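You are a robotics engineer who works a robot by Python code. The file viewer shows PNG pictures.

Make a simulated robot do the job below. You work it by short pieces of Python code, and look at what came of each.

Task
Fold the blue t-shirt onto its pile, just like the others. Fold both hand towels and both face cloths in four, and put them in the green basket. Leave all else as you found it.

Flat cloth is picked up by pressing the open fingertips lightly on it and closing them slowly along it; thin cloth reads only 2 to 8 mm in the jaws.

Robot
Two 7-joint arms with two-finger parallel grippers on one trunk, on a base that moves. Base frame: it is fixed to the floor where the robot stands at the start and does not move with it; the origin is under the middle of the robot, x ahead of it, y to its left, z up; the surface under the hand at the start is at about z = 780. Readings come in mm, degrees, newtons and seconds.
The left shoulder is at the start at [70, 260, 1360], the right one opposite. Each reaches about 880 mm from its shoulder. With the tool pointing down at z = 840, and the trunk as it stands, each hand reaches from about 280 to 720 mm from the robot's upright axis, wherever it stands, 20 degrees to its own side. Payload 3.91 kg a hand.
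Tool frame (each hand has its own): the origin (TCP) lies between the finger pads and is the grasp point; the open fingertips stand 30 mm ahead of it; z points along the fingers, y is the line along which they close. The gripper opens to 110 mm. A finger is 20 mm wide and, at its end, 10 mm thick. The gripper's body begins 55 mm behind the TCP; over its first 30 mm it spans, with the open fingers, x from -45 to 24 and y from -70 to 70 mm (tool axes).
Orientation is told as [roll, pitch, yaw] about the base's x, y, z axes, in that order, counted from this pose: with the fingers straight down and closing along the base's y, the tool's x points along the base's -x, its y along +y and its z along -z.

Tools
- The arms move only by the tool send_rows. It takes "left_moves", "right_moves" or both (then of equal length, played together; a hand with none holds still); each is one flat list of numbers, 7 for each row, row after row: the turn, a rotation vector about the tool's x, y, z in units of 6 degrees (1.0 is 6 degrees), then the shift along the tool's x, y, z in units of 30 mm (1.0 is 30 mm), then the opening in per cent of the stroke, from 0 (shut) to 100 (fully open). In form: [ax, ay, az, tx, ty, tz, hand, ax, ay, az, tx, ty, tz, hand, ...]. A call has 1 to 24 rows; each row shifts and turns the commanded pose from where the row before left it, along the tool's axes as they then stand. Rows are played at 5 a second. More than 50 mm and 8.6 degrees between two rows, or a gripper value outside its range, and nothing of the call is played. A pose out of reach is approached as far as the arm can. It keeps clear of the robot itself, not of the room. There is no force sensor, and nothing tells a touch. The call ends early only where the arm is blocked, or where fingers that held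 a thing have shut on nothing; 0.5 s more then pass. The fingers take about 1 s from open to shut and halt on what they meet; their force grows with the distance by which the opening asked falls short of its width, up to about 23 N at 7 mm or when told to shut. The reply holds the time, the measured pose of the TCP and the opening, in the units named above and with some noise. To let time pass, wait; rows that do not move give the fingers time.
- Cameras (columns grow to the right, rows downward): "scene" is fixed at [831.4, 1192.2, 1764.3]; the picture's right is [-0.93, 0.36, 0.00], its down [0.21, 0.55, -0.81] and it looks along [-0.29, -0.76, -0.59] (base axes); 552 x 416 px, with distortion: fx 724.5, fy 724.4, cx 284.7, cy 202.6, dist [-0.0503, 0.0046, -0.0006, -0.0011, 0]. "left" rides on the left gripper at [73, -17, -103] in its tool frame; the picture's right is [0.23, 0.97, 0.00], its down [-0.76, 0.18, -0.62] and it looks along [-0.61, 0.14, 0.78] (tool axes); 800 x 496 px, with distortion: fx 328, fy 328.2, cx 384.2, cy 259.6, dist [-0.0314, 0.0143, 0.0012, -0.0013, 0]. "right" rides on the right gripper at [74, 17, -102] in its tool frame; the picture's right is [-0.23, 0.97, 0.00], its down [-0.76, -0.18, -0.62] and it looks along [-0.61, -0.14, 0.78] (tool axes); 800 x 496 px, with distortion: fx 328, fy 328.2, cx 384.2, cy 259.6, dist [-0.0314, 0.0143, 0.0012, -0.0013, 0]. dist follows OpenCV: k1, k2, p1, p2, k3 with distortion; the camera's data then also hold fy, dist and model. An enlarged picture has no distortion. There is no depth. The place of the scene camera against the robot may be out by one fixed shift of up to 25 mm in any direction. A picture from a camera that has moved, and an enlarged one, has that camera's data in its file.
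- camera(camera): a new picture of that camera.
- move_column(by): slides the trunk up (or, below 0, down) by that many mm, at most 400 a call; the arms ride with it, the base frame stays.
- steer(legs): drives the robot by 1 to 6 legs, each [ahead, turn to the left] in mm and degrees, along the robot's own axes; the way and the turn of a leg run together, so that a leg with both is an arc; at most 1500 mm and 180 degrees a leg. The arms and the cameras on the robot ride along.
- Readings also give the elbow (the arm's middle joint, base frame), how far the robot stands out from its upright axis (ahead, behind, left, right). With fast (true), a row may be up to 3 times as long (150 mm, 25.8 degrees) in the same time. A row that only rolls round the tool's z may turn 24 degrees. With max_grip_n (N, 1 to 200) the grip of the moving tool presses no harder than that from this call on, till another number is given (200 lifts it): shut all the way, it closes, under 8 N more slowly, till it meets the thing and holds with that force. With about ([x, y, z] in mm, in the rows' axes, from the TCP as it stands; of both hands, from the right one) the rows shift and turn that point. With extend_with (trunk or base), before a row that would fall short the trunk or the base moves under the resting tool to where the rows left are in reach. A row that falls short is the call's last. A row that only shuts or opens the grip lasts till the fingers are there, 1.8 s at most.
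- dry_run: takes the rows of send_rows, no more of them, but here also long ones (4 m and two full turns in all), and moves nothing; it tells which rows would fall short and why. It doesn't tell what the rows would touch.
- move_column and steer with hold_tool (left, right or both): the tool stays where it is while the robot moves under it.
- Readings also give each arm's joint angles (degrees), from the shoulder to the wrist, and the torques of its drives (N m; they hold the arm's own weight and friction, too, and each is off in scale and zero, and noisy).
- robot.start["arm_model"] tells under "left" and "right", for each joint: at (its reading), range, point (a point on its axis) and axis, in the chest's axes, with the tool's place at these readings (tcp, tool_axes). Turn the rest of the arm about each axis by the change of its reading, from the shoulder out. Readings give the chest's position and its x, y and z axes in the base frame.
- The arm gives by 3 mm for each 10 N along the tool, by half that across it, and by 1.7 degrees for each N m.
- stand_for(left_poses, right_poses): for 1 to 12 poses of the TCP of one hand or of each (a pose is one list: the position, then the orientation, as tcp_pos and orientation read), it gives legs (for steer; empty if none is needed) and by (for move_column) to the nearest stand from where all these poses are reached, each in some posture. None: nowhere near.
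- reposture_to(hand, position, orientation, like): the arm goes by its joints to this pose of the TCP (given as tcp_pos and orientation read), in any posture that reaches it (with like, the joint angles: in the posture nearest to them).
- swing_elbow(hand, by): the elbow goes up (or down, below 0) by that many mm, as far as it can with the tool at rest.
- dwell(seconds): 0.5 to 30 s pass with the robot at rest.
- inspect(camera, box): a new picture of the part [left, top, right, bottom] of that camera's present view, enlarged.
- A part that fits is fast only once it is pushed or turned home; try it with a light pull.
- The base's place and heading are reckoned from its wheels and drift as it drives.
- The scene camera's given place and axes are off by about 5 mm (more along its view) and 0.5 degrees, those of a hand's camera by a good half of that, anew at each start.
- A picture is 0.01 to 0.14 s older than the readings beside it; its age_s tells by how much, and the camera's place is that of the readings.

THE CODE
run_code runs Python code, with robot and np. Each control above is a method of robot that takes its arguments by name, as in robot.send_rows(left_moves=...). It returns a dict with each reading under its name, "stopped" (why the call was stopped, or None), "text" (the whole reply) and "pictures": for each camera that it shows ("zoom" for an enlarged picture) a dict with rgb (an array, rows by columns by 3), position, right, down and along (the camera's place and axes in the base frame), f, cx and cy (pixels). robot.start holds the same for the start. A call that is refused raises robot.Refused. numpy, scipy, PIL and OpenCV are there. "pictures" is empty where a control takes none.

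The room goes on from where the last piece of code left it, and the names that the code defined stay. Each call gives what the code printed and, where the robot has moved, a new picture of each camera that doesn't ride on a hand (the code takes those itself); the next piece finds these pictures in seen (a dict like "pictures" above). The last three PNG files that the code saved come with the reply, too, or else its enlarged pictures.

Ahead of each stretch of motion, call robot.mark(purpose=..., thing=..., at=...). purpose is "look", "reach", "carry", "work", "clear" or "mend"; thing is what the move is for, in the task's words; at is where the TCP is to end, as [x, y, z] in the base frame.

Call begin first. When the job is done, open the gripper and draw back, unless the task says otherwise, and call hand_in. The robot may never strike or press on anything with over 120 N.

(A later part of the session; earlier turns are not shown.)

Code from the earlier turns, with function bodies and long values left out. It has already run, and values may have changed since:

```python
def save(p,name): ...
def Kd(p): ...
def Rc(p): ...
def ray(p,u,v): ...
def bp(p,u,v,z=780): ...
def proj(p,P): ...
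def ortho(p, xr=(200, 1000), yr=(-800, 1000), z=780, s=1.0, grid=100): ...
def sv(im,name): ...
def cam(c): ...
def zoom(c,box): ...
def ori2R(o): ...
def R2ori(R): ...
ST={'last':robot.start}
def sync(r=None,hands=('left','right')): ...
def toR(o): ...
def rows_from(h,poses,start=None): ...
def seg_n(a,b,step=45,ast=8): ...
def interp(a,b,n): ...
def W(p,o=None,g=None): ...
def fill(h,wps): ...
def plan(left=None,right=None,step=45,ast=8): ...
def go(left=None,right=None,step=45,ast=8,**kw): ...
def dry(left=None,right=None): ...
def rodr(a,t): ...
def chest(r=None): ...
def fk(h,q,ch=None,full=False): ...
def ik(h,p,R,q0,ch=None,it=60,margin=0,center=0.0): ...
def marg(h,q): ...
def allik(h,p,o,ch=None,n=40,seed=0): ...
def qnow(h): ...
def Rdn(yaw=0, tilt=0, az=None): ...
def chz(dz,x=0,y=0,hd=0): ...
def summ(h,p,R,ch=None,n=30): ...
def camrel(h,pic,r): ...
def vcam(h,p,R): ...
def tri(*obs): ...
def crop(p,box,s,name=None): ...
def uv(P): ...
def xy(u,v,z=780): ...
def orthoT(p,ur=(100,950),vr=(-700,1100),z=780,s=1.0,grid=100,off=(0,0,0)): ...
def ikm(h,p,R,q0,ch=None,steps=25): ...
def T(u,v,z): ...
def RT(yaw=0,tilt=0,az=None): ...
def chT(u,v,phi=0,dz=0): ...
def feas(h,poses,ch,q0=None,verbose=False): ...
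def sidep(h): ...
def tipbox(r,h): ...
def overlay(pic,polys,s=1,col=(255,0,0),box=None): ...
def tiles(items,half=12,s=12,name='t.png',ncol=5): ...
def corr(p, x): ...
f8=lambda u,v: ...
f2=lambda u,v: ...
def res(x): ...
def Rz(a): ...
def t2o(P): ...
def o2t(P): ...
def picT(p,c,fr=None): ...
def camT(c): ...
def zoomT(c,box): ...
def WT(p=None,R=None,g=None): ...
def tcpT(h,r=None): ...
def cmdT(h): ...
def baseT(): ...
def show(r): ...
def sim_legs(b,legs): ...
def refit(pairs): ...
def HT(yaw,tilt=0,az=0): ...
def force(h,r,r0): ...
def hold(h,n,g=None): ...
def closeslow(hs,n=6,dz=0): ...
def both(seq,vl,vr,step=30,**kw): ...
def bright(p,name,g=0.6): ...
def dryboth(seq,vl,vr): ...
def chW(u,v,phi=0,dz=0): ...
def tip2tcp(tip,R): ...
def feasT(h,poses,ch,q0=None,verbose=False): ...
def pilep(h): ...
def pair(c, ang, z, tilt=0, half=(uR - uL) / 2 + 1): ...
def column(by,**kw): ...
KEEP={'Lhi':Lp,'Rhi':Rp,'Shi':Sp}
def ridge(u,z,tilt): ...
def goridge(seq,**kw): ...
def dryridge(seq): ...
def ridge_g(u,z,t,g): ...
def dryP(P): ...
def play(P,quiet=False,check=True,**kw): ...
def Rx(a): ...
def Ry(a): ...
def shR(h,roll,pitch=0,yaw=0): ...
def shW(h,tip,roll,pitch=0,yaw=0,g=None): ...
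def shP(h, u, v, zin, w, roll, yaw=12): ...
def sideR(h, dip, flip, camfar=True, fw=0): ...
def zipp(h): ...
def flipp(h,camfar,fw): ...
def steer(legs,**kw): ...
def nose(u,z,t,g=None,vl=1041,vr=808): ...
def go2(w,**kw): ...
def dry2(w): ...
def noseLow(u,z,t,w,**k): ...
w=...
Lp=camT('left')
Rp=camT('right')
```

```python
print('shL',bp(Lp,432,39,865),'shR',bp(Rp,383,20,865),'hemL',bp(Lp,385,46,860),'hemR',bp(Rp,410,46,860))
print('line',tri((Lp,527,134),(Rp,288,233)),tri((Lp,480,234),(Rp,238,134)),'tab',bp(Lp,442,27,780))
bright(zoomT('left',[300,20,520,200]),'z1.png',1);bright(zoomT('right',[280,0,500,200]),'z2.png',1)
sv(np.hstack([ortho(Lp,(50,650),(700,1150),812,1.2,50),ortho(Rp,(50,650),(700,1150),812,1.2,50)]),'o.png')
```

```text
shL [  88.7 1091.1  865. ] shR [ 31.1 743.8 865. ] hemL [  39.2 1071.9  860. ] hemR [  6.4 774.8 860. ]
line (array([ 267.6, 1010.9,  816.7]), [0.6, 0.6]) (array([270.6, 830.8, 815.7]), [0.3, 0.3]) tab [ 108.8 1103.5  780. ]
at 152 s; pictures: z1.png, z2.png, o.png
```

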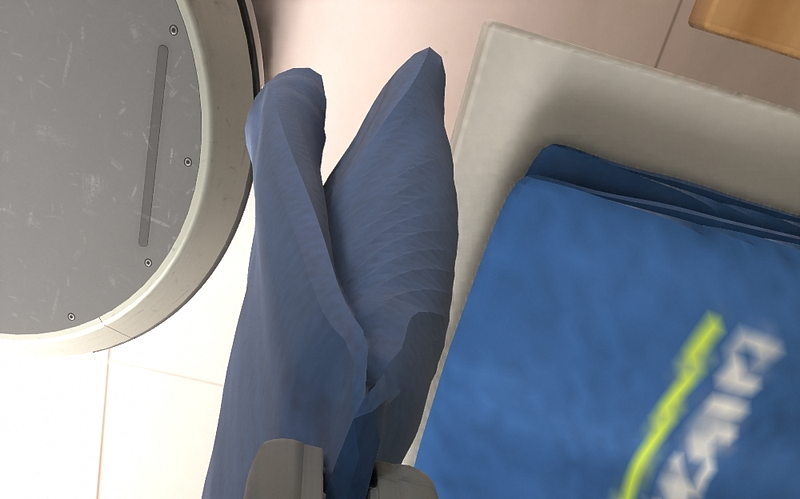

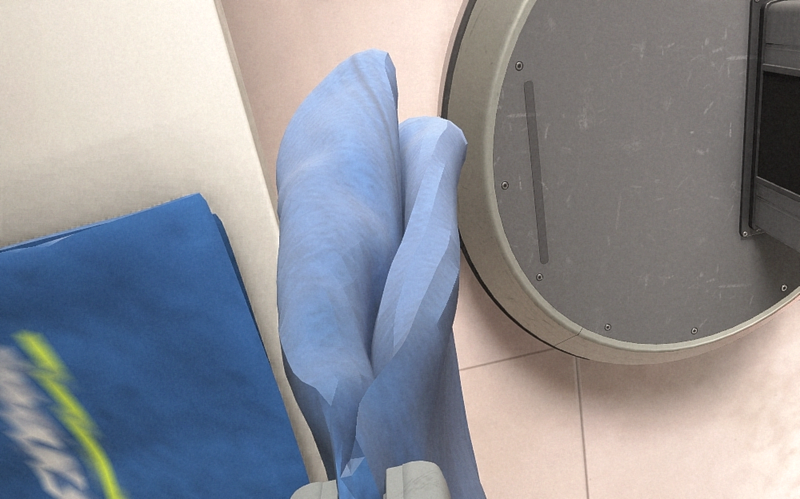

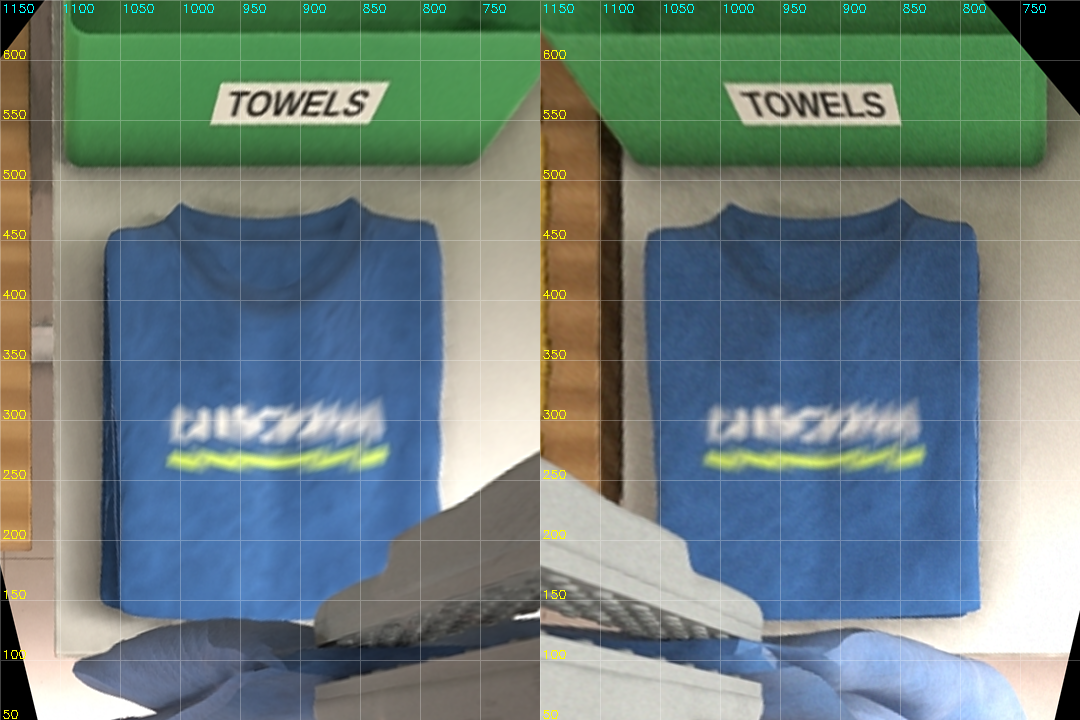

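```python
k=dict(vl=1040,vr=804)
w=[nose(15,1140,-14,**k),nose(15,1080,-14,**k),nose(40,960,-12,**k),nose(70,850,-10,**k)]
w2=[nose(110,838,-8,**k),nose(260,838,0,**k),nose(388,836,0,**k)]
dry2(w+w2)
robot.mark(purpose='mend',thing='blue t-shirt',at=t2o([388,1040,866]).tolist())
r=go2(w,step=[17,20,28,28])
Lp=camT('left');Rp=camT('right');save(Lp,'left.png');save(Rp,'right.png')
```

```text
right hand would fall short: row 7 (row 7: joint 3 at its end (1 is at the shoulder); short by 5.0 mm and 0.0 degrees; another posture of the arm reaches the last pose; with extend_with the robot looks for a place from which the rows are in reach)
  left [  72.3 1040.7  880. ] [-10.   -0.1 -90.2] open 6.8 q [  91   12 -127  115  -54   -4   99] tq [18.5  0.7  3.5  0.2 -0.1 -0.1  0.3]
  right [ 72.5 804.  880.4] [10.1  0.2 90.1] open 7.1 q [  90   11 -124  114  -56   -3   99] tq [20.8  0.5  6.5  0.7  0.1  0.3  0. ]
  t 155.8 base [-288.2  919.8   -0.2] chest z 1287.6 stopped: None
  err left [-2.8  1.2  0.5]
  err right [-2.6  0.4  0.9]
at 157 s; pictures: scene, left.png, right.png
```

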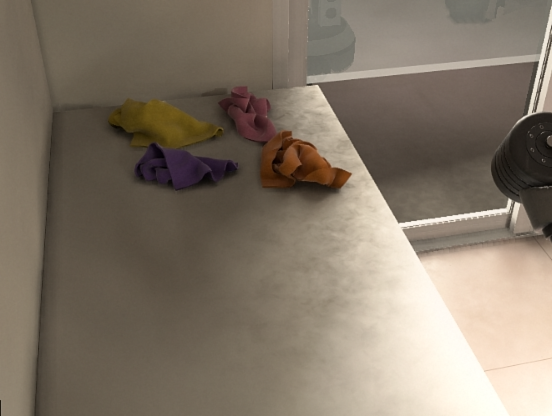

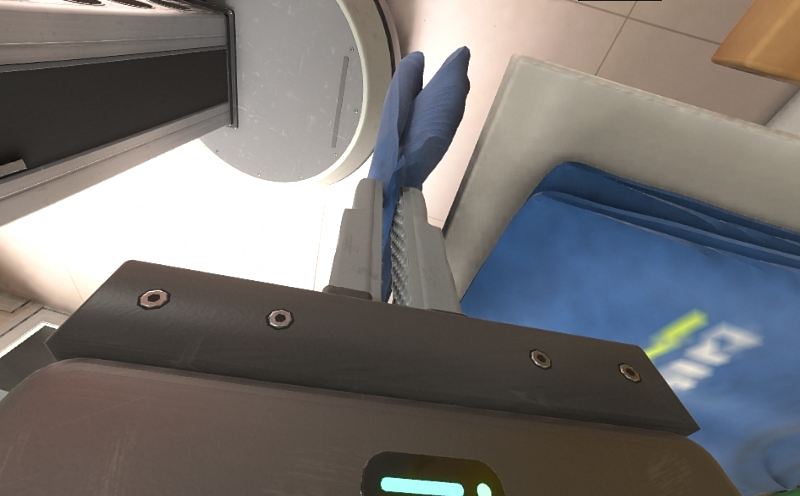

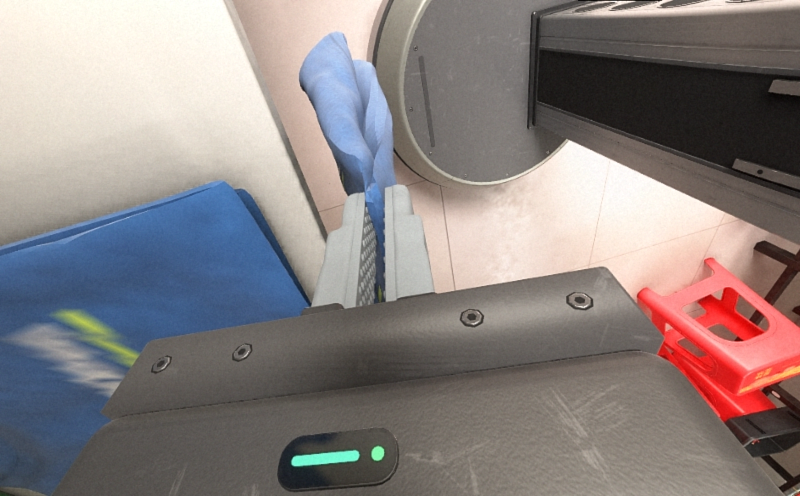

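```python
r=go2([nose(110,838,-8,**k),nose(270,838,0,**k)],step=[14,16])
Lp=camT('left');Rp=camT('right');save(Lp,'left.png');save(Rp,'right.png')
sv(np.hstack([ortho(Lp,(0,450),(700,1150),825,1.5,50),ortho(Rp,(0,450),(700,1150),825,1.5,50)]),'o.png')
```

```text
left [ 266.9 1040.5  869.6] [  0.1   0.2 -90.1] open 7.1 q [  90    8 -127   78  -54    7   73] tq [21.3 -0.   3.1 -3.  -0.2 -0.4  0.2]
  right [267.3 804.3 869.4] [-0.2 -0.  90.2] open 7.1 q [  89    6 -126   77  -54    7   72] tq [25.  -0.3  6.  -2.1  0.2 -0.2 -0. ]
  t 160.5 base [-288.2  919.8   -0.2] chest z 1288.2 stopped: None
  err left [-3.   1.   1.6]
  err right [-2.6  0.7  1.4]
at 161 s; pictures: scene, left.png, right.png, o.png
```

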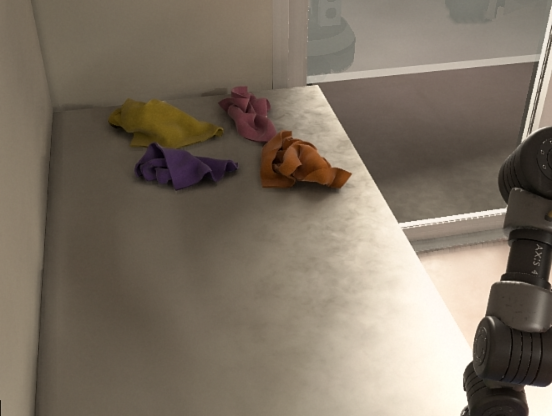

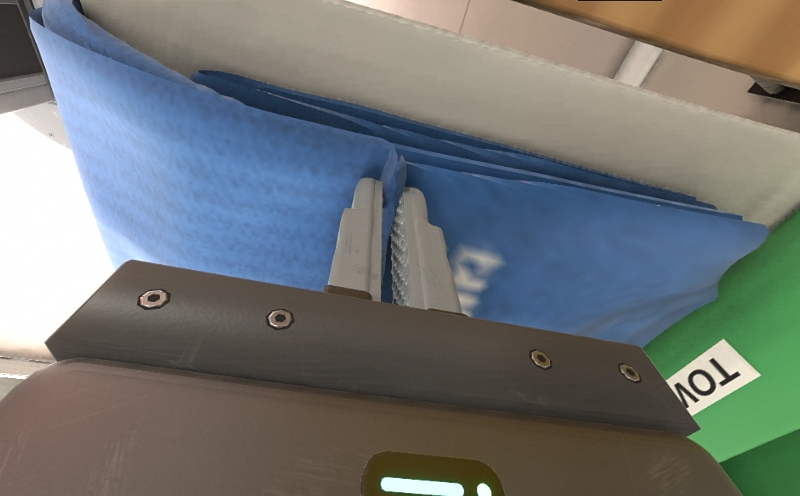

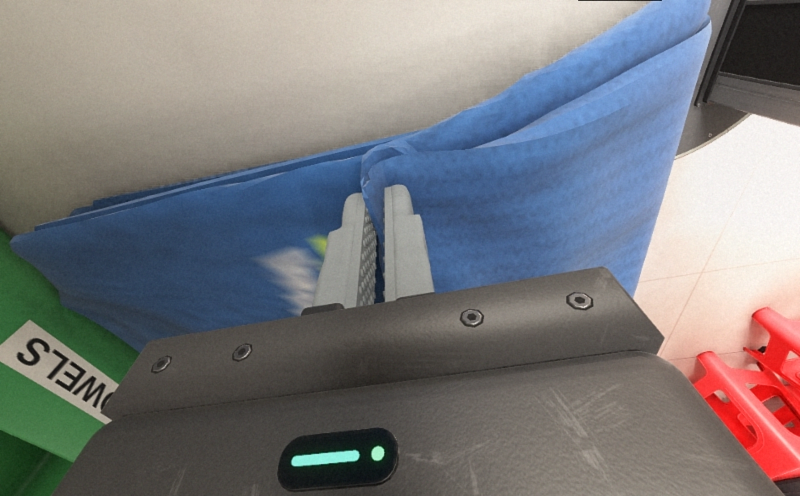

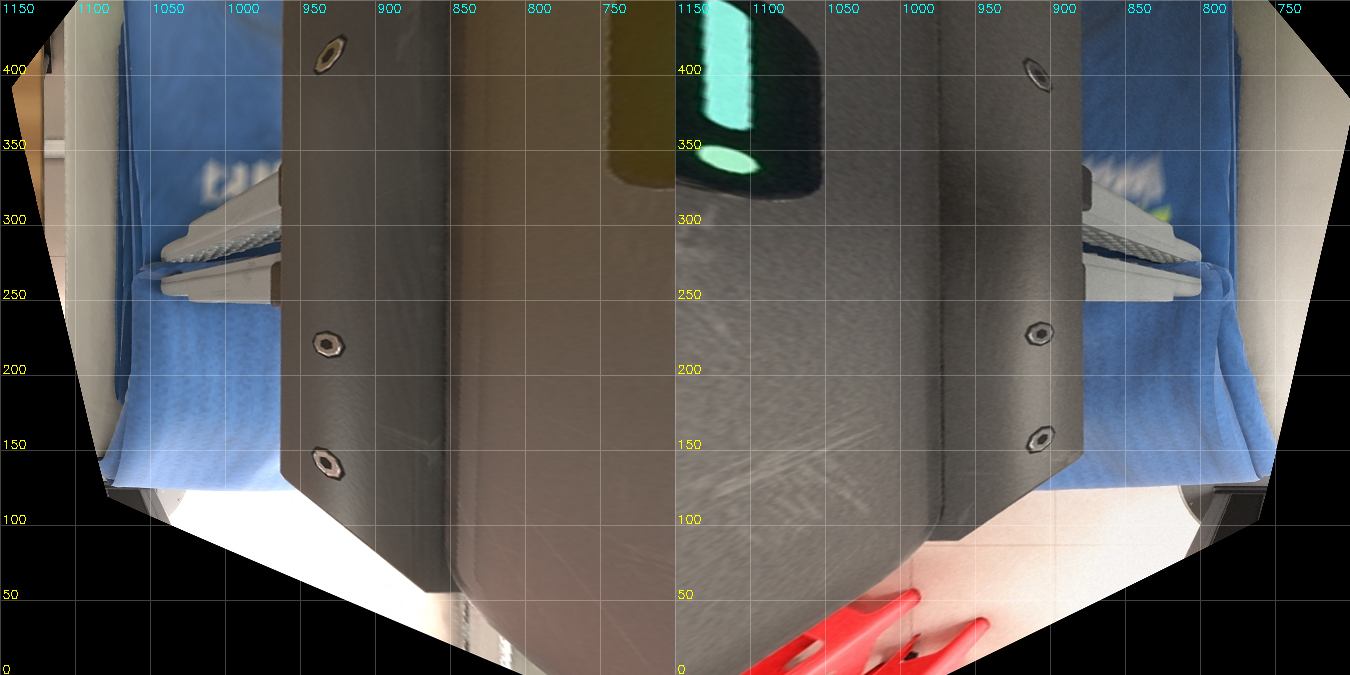

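```python
print('line end',bp(Rp,318,240,816),'shoulder R',bp(Rp,12,240,808),'shoulder L',bp(Lp,767,227,808),'low front L',bp(Lp,192,75,790))
print('shirt',bp(Rp,650,0,800),bp(Rp,709,20,800),bp(Lp,30,17,805),bp(Lp,45,0,795))
bright(zoomT('left',[560,130,800,400]),'z1.png',1);bright(zoomT('right',[0,150,300,400]),'z2.png',1)
```

```text
line end [310.5 828.  816. ] shoulder R [501.2 789.9 808. ] shoulder L [ 496.4 1059.9  808. ] low front L [ 164.2 1060.3  790. ]
shirt [138.2 751.7 800. ] [111.5 764.8 800. ] [ 109.7 1071.1  805. ] [ 109.9 1076.9  795. ]
at 161 s; pictures: z1.png, z2.png
```

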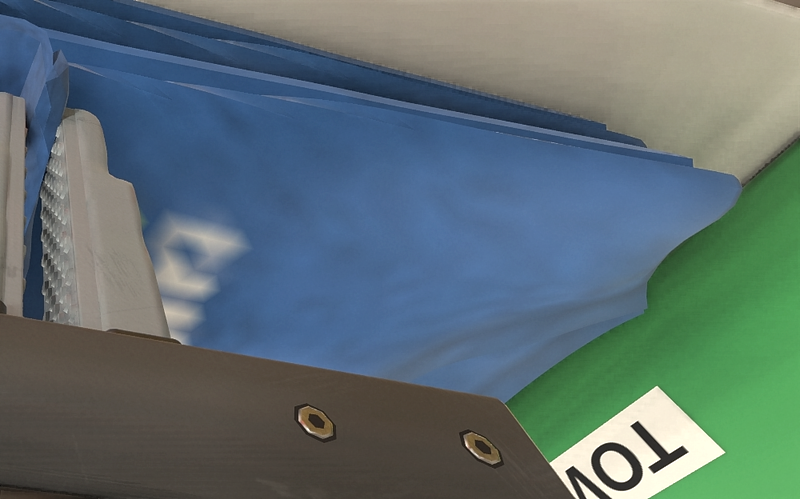

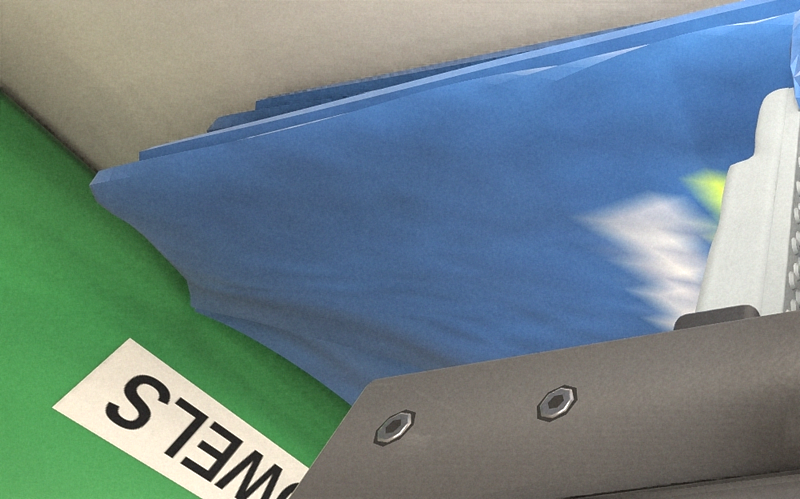

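```python
robot.mark(purpose='mend',thing='pile of t-shirts',at=t2o([245,1040,848]).tolist())
ra=go2([nose(266,832,-22,**k)],step=10,quiet=True)
rb=go2([nose(266,820,-22,**k)],step=6)
for h in ('left','right'): print(force(h,rb,ra))
```

```text
err left [-3.   0.7  2.2]
  err right [-2.3  0.9  2.4]
  left [ 275.1 1040.2  853.5] [-21.3   0.  -90.1] open 7.8 q [  82   -8 -142   36  -63   50   51] tq [18.4 -0.8  0.1 -3.3 -0.7 -0.1  0.2]
  right [275.1 805.3 855.4] [21.5 -0.3 90. ] open 7.1 q [  81  -11 -144   33  -63   53   51] tq [18.   0.8 -0.  -3.5 -0.2 -0.8  0. ]
  t 163.5 base [-288.1  919.8   -0.2] chest z 1288.5 stopped: None
  err left [-2.1  0.5  5.7]
  err right [-1.9  1.6  7.6]
[-1.5  0.4 -6.1]
[  0.4  -2.7 -13.3]
at 164 s; pictures: scene
```

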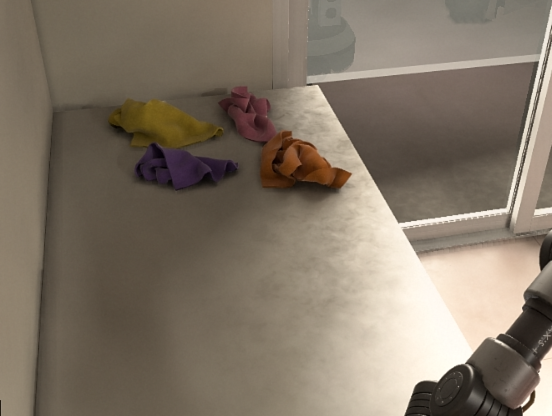

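```python
r=go2([nose(229,820.5,-22,**k)],step=8)
Lp=camT('left');Rp=camT('right');save(Lp,'left.png');save(Rp,'right.png')
sv(np.hstack([ortho(Lp,(50,550),(700,1150),814,1.5,50),ortho(Rp,(50,550),(700,1150),814,1.5,50)]),'o.png')
```

```text
left [ 238.5 1039.6  852.8] [-21.3   0.  -90.2] open 7.1 q [  83    0 -128   55  -66   33   57] tq [17.7 -0.3  1.1 -2.1 -0.9  0.1  0.2]
  right [240.8 804.1 854.2] [21.2 -0.1 90. ] open 6.8 q [  83   -2 -127   52  -68   34   55] tq [17.3 -0.8  3.  -0.3 -0.7  0.5 -0. ]
  t 165.2 base [-288.1  919.8   -0.3] chest z 1288.4 stopped: None
  err left [-1.8 -0.2  4.5]
  err right [0.6 0.  5.9]
at 167 s; pictures: scene, left.png, right.png, o.png
```

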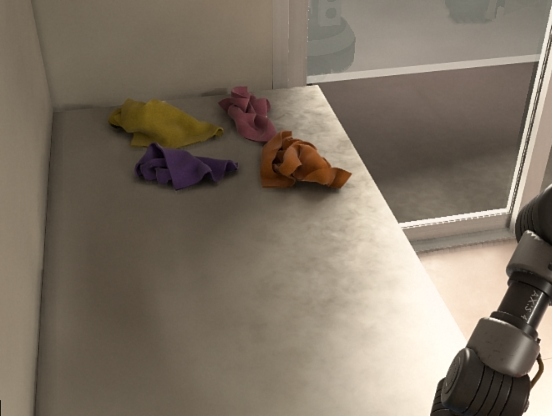

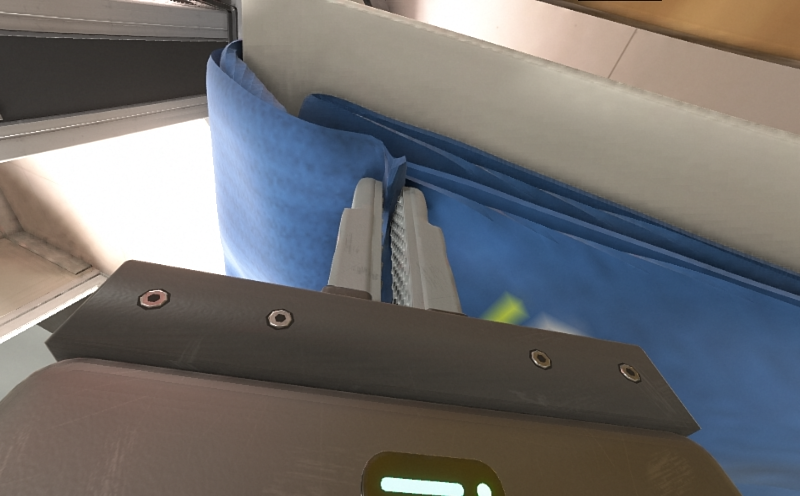

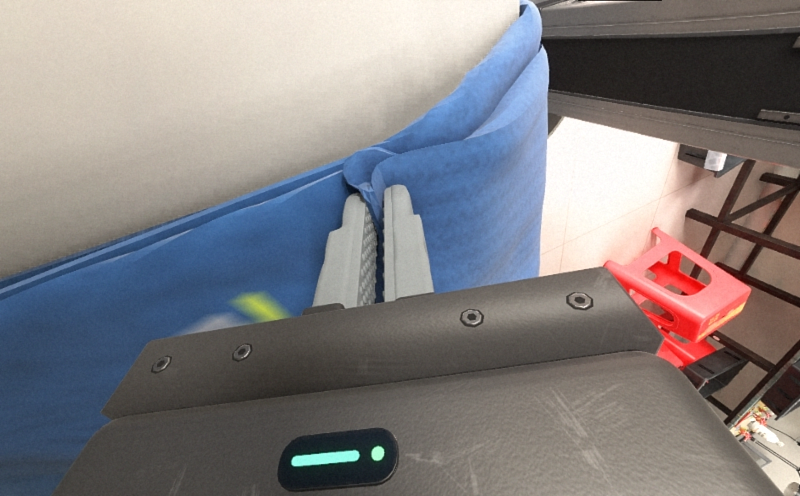

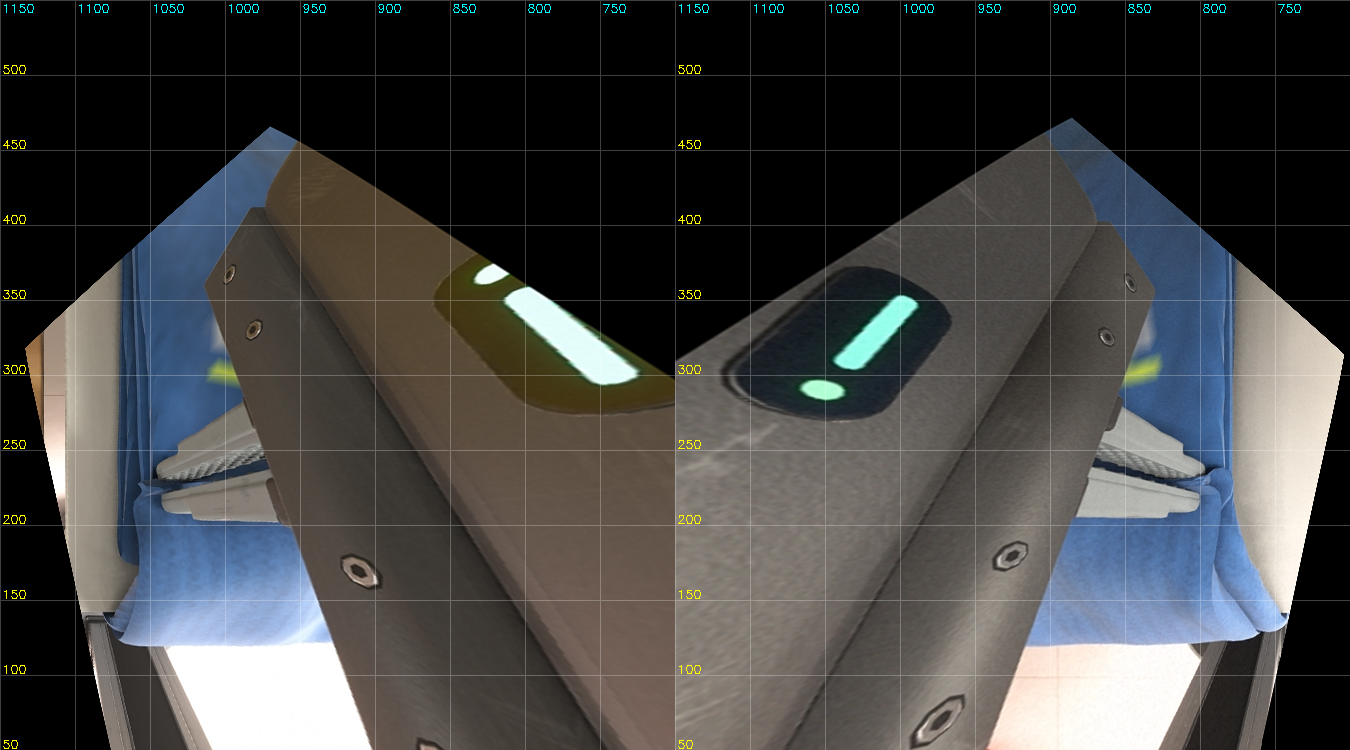

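```python
robot.mark(purpose='mend',thing='blue t-shirt',at=t2o([40,540,900]).tolist())
r=go2([nose(222,840,-15,**k),nose(130,865,-8,**k),nose(45,870,0,**k)],step=[12,25,25])
Lp=camT('left');Rp=camT('right');KEEP['Lp2']=Lp;KEEP['Rp2']=Rp
sv(np.hstack([ortho(Lp,(50,650),(700,1150),814,1.2,50),ortho(Rp,(50,650),(700,1150),814,1.2,50)]),'o.png')
steer([[0,-90],[500,0],[0,90]])
Lp=camT('left');Rp=camT('right');Sp=camT('scene');save(Lp,'left.png');save(Rp,'right.png')
```

```text
left [  42.4 1040.4  900.8] [ -0.1  -0.1 -89.8] open 4.1 q [  86   13 -116  129  -71  -20  114] tq [16.8 -0.1  3.1  0.9 -0.2 -0.2  0.2]
  right [ 41.4 804.1 900.1] [-0.3 -0.2 90. ] open 6.5 q [  86   10 -117  128  -69  -20  115] tq [18.3 -0.5  6.3  0.5  0.2  0.2  0. ]
  t 171.3 base [-288.2  919.8   -0.2] chest z 1287.8 stopped: None
  err left [-2.5  0.8  0.8]
  err right [-3.5  0.7  0.1]
  left [ 37.6 536.8 900.5] [  0.2   0.  -91. ] open 3.7 q [  85   12 -116  129  -71  -20  115] tq [16.5 -0.6  3.3  0.5 -0.2 -0.1  0.2]
  right [ 32.6 300.7 899.7] [-0.2 -0.2 88.8] open 4.8 q [  86   10 -117  128  -69  -20  114] tq [18.1 -0.5  6.   1.1  0.1  0.2 -0. ]
  t 183.3 base [-298.9  423.    -1.3] chest z 1287.8 stopped: None
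at 185 s; pictures: scene, o.png, left.png, right.png
```

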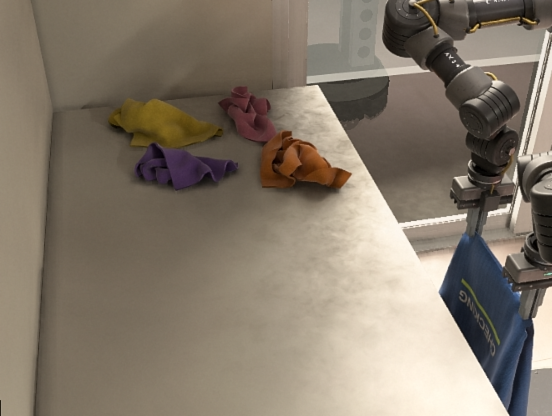

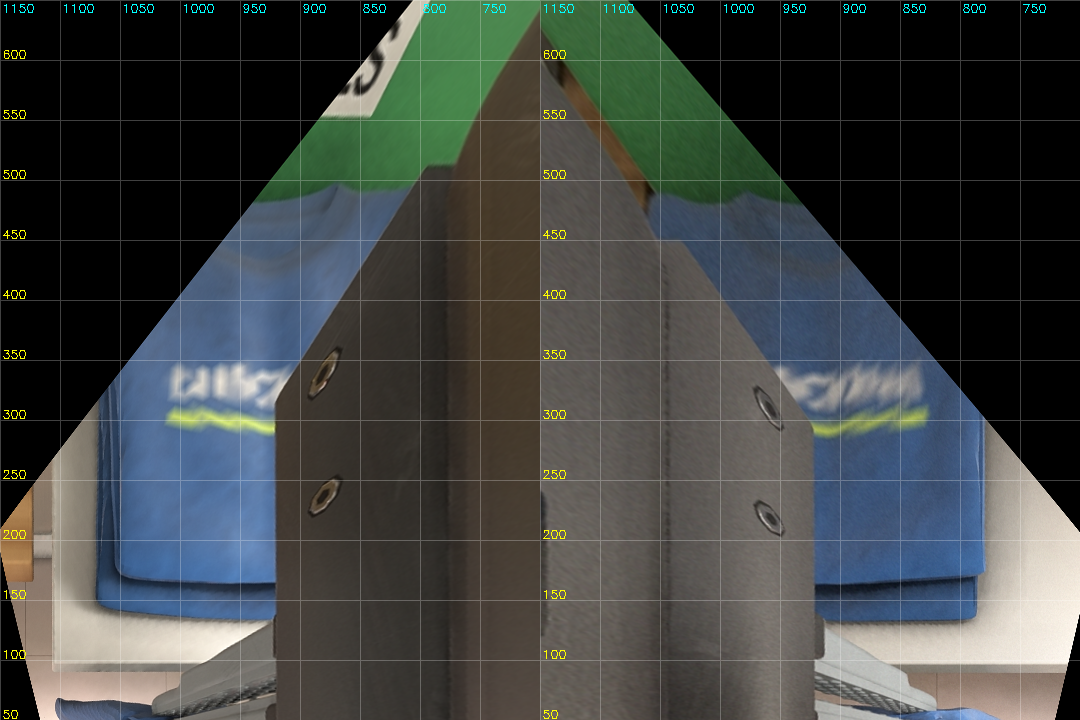

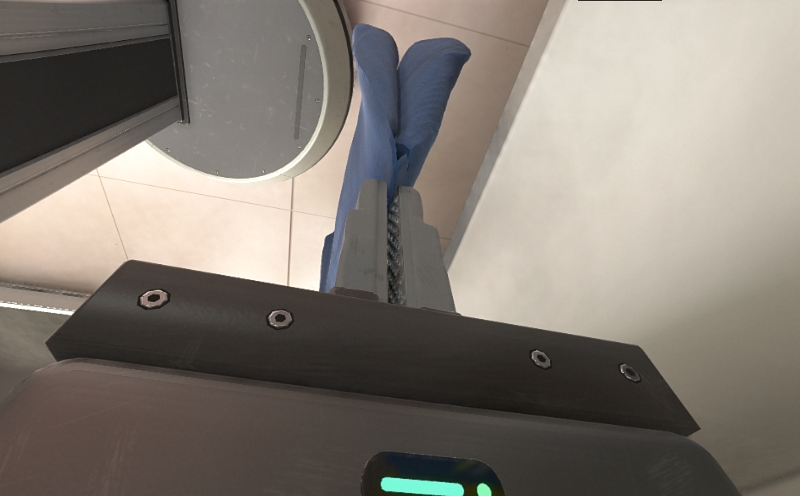

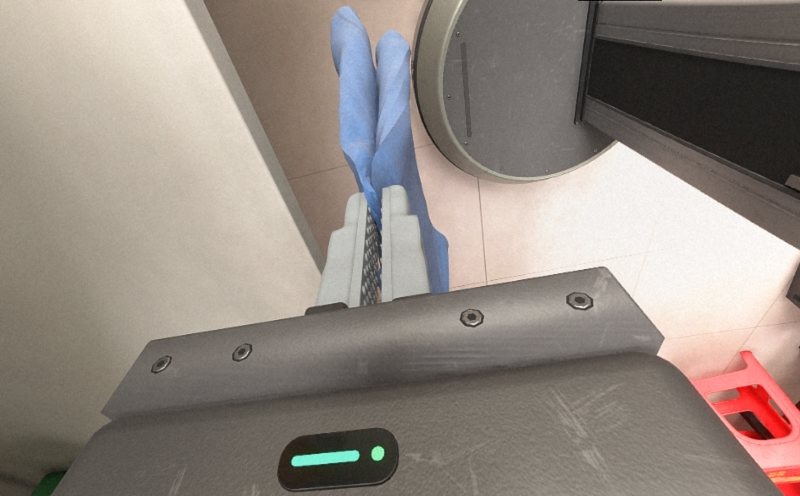

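```python
k=dict(vl=538,vr=302)
robot.mark(purpose='mend',thing='blue t-shirt',at=t2o([495,538,828]).tolist())
r=go2([nose(105,985,0,**k)],step=40,quiet=True)
steer([[205,1.3]])
a,b_=tcpT('left'),tcpT('right');k=dict(vl=a[1],vr=b_[1])
r=go2([nose(400,900,-4,**k),nose(470,815,-8,**k),nose(497,795,-8,**k)],step=[35,30,17])
Lp=camT('left');Rp=camT('right');Sp=camT('scene');save(Lp,'left.png');save(Rp,'right.png')
sv(ortho(Sp,(50,650),(100,700),790,1.5,50),'o.png')
```

```text
left [ 300.6  542.4 1014.8] [  0.    0.  -89.1] open 3.7 q [ 104   17 -111  127  -69    1  109] tq [17.6  1.5  3.8 -1.7 -0.2 -0.1  0.2]
  right [ 305.2  305.7 1014.2] [-0.1 -0.1 91.2] open 4.8 q [ 105   14 -112  124  -67    2  106] tq [20.   0.8  7.4 -1.4  0.1  0.3 -0.1]
  t 188.6 base [-104.5  419.5   -0.6] chest z 1287.4 stopped: None
  left [499.1 542.4 827.3] [ -7.9  -0.2 -90. ] open 3.7 q [  80   -3 -130   42  -59   27   54] tq [22.1 -0.3  1.1 -4.2 -0.2 -0.3  0.3]
  right [499.1 305.7 826.9] [ 7.9  0.  90.1] open 4.8 q [  79   -7 -132   37  -60   30   52] tq [24.3 -1.9  3.3 -3.5  0.1  0.2 -0.1]
  t 191.9 base [-104.7  419.4   -0.6] chest z 1287.7 stopped: None
  err left [-2.1  0.4  2.6]
  err right [-2.1  0.4  2.2]
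at 192 s; pictures: scene, left.png, right.png, o.png
```

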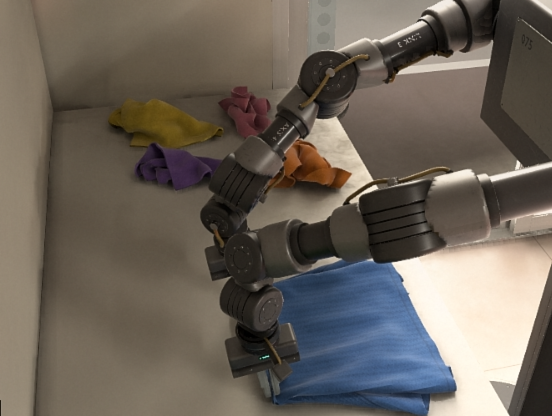

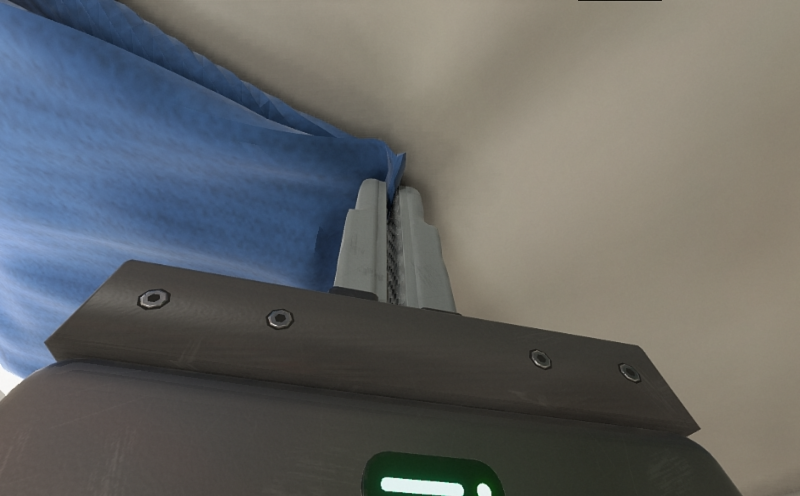

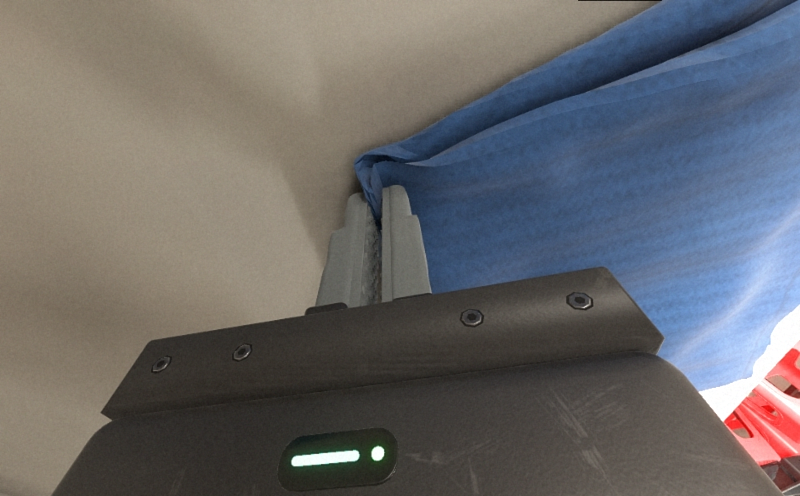

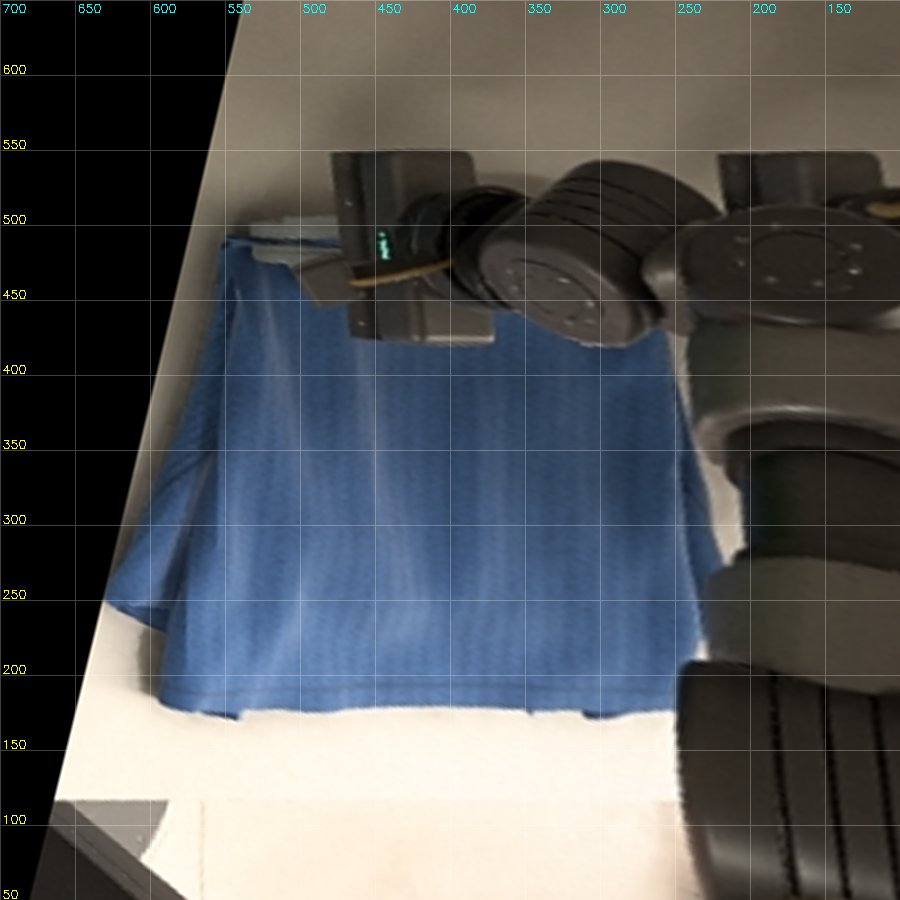

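```python
robot.mark(purpose='mend',thing='blue t-shirt',at=t2o([230,570,930]).tolist())
r=go2([nose(499,797,-8,22,**k),nose(499,830,-5,30,**k),nose(440,890,0,40,**k),nose(260,930,0,42,vl=570,vr=275)],step=[10,17,35,40])
Lp=camT('left');Rp=camT('right');Sp=camT('scene');save(Lp,'left.png');save(Rp,'right.png')
sv(overlay(Sp,[[o2t(p) for p in P] for h in ('left','right') for P in tipbox(ST['last'],h)],2),'z.png')
```

```text
left [257.7 568.7 960.8] [  0.4  -0.1 -89.8] open 46.6 q [  97   18 -116  134  -68  -11  112] tq [17.  -0.2  3.3 -0.6 -0.1 -0.2  0.3]
  right [258.1 274.9 960.9] [-0.3  0.  90. ] open 46.9 q [  95   17 -113  132  -70  -10  112] tq [17.8  0.2  6.6 -0.1  0.2  0.2 -0. ]
  t 195.6 base [-104.6  419.4   -0.6] chest z 1286.5 stopped: None
  err left [-2.5 -0.9  0.8]
at 196 s; pictures: scene, left.png, right.png, z.png
```

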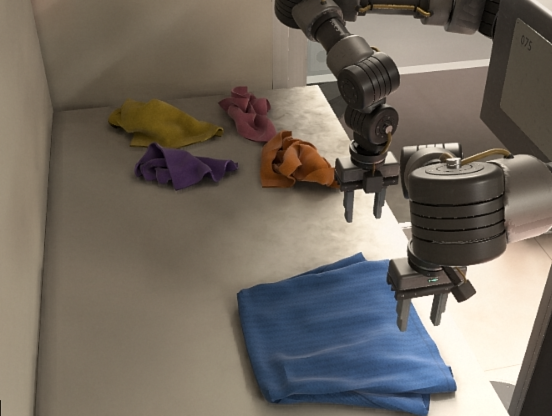

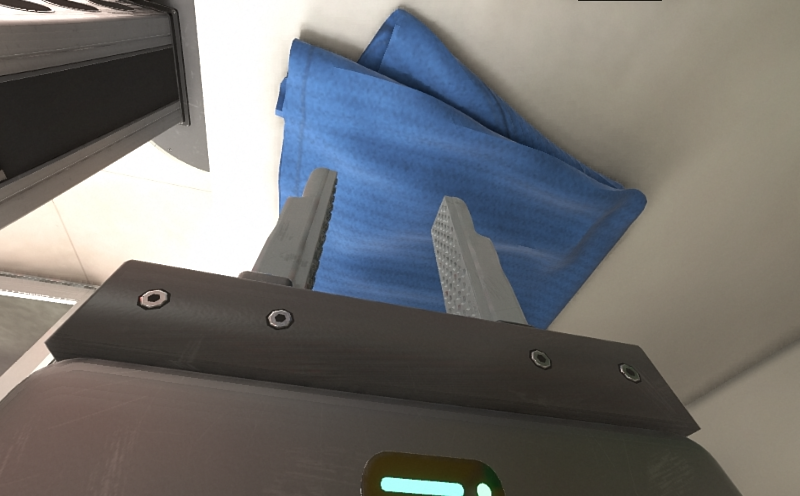

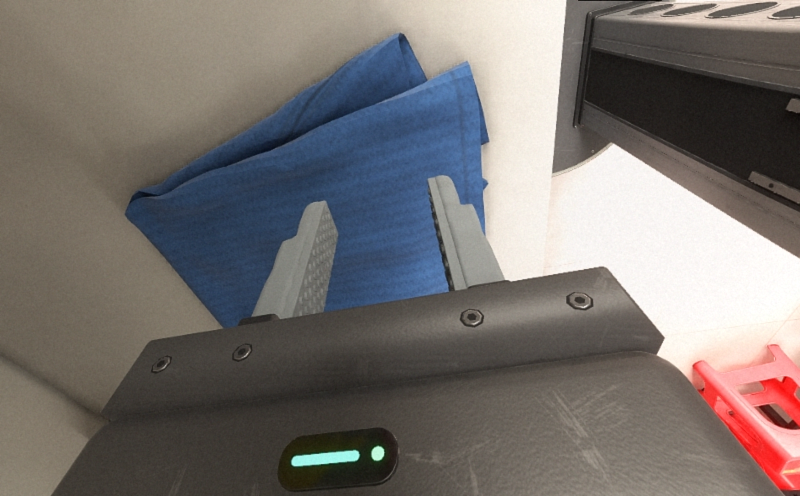

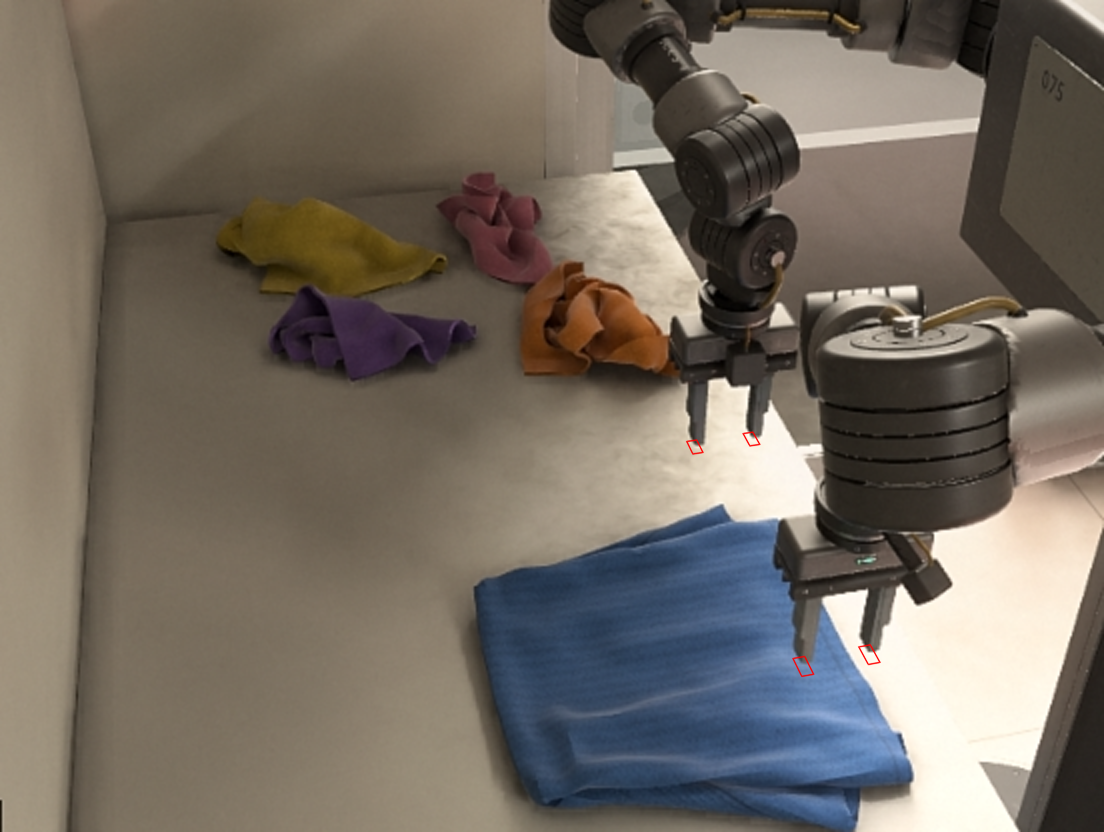

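```python
def tipsT(h): return [np.array([o2t(p) for p in P]) for P in tipbox(ST['last'],h)]
def tipzoom(name='z.png',half=32):
    ims=[];Z={}
    for h in ('left','right'):
        T_=tipsT(h);c=proj(Sp,np.vstack(T_)).mean(0)
        box=[int(c[0]-half*1.33),int(c[1]-half-6),int(c[0]+half*1.33),int(c[1]+half-6)]
        if box[0]<0 or box[1]<0 or box[2]>552 or box[3]>416: continue
        z=zoomT('scene',box);Z[h]=z;ims.append(overlay(z,T_));print(h,[np.round(proj(z,P)).tolist() for P in T_])
    sv(np.hstack(ims),name);return Z
def refit_tips(Z,obs):
    prs=[]
    for h,f,k_,px in obs:
        P=tipsT(h)[f][k_];prs.append((P,bp(Z[h],*px,P[2])))
    refit(prs)
Z=tipzoom()
```

```text
left [[[174.0, 238.0], [203.0, 296.0], [165.0, 302.0], [136.0, 244.0]], [[349.0, 208.0], [380.0, 265.0], [418.0, 258.0], [386.0, 201.0]]]
right [[[366.0, 263.0], [344.0, 223.0], [376.0, 219.0], [398.0, 259.0]], [[214.0, 285.0], [194.0, 244.0], [161.0, 249.0], [181.0, 289.0]]]
at 196 s; pictures: z.png
```

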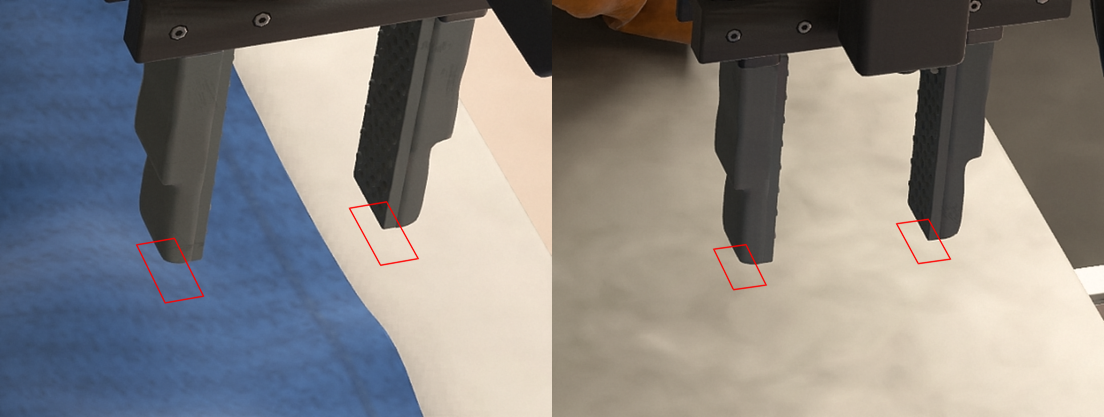

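```python
refit_tips(Z,[('left',0,1,(203,259)),('left',1,1,(385,229)),('right',0,0,(377,240)),('right',1,0,(221,262))])
Lp=picT(Lp['raw'],'left');Rp=picT(Rp['raw'],'right')
print('table edge',bp(Lp,205,140,780),bp(Rp,555,140,780))
sv(np.hstack([ortho(Lp,(100,600),(400,700),792,1.3,50),ortho(Rp,(100,600),(150,450),792,1.3,50),ortho(Sp,(100,600),(150,700),792,1.3,50)]),'o.png')
bright(zoomT('left',[240,0,520,180]),'z1.png',1);bright(zoomT('right',[280,10,560,200]),'z2.png',1)
print('hemL',tri((Lp,295,39),(Sp,456,391)))
```

```text
frame {'th': np.float64(-8.785663779330426), 'off': array([  7.6, -11.1,   0. ])} res [array([-0.7,  0.9]), array([0.8, 0.5]), array([ 0.8, -0.6]), array([-0.8, -0.8])] base [-110.4  410.    -0.8]
table edge [107.3 500.4 780. ] [108.8 314.8 780. ]
hemL (array([179.1, 592. , 785.1]), [0.3, 0.3])
at 196 s; pictures: o.png, z1.png, z2.png
```

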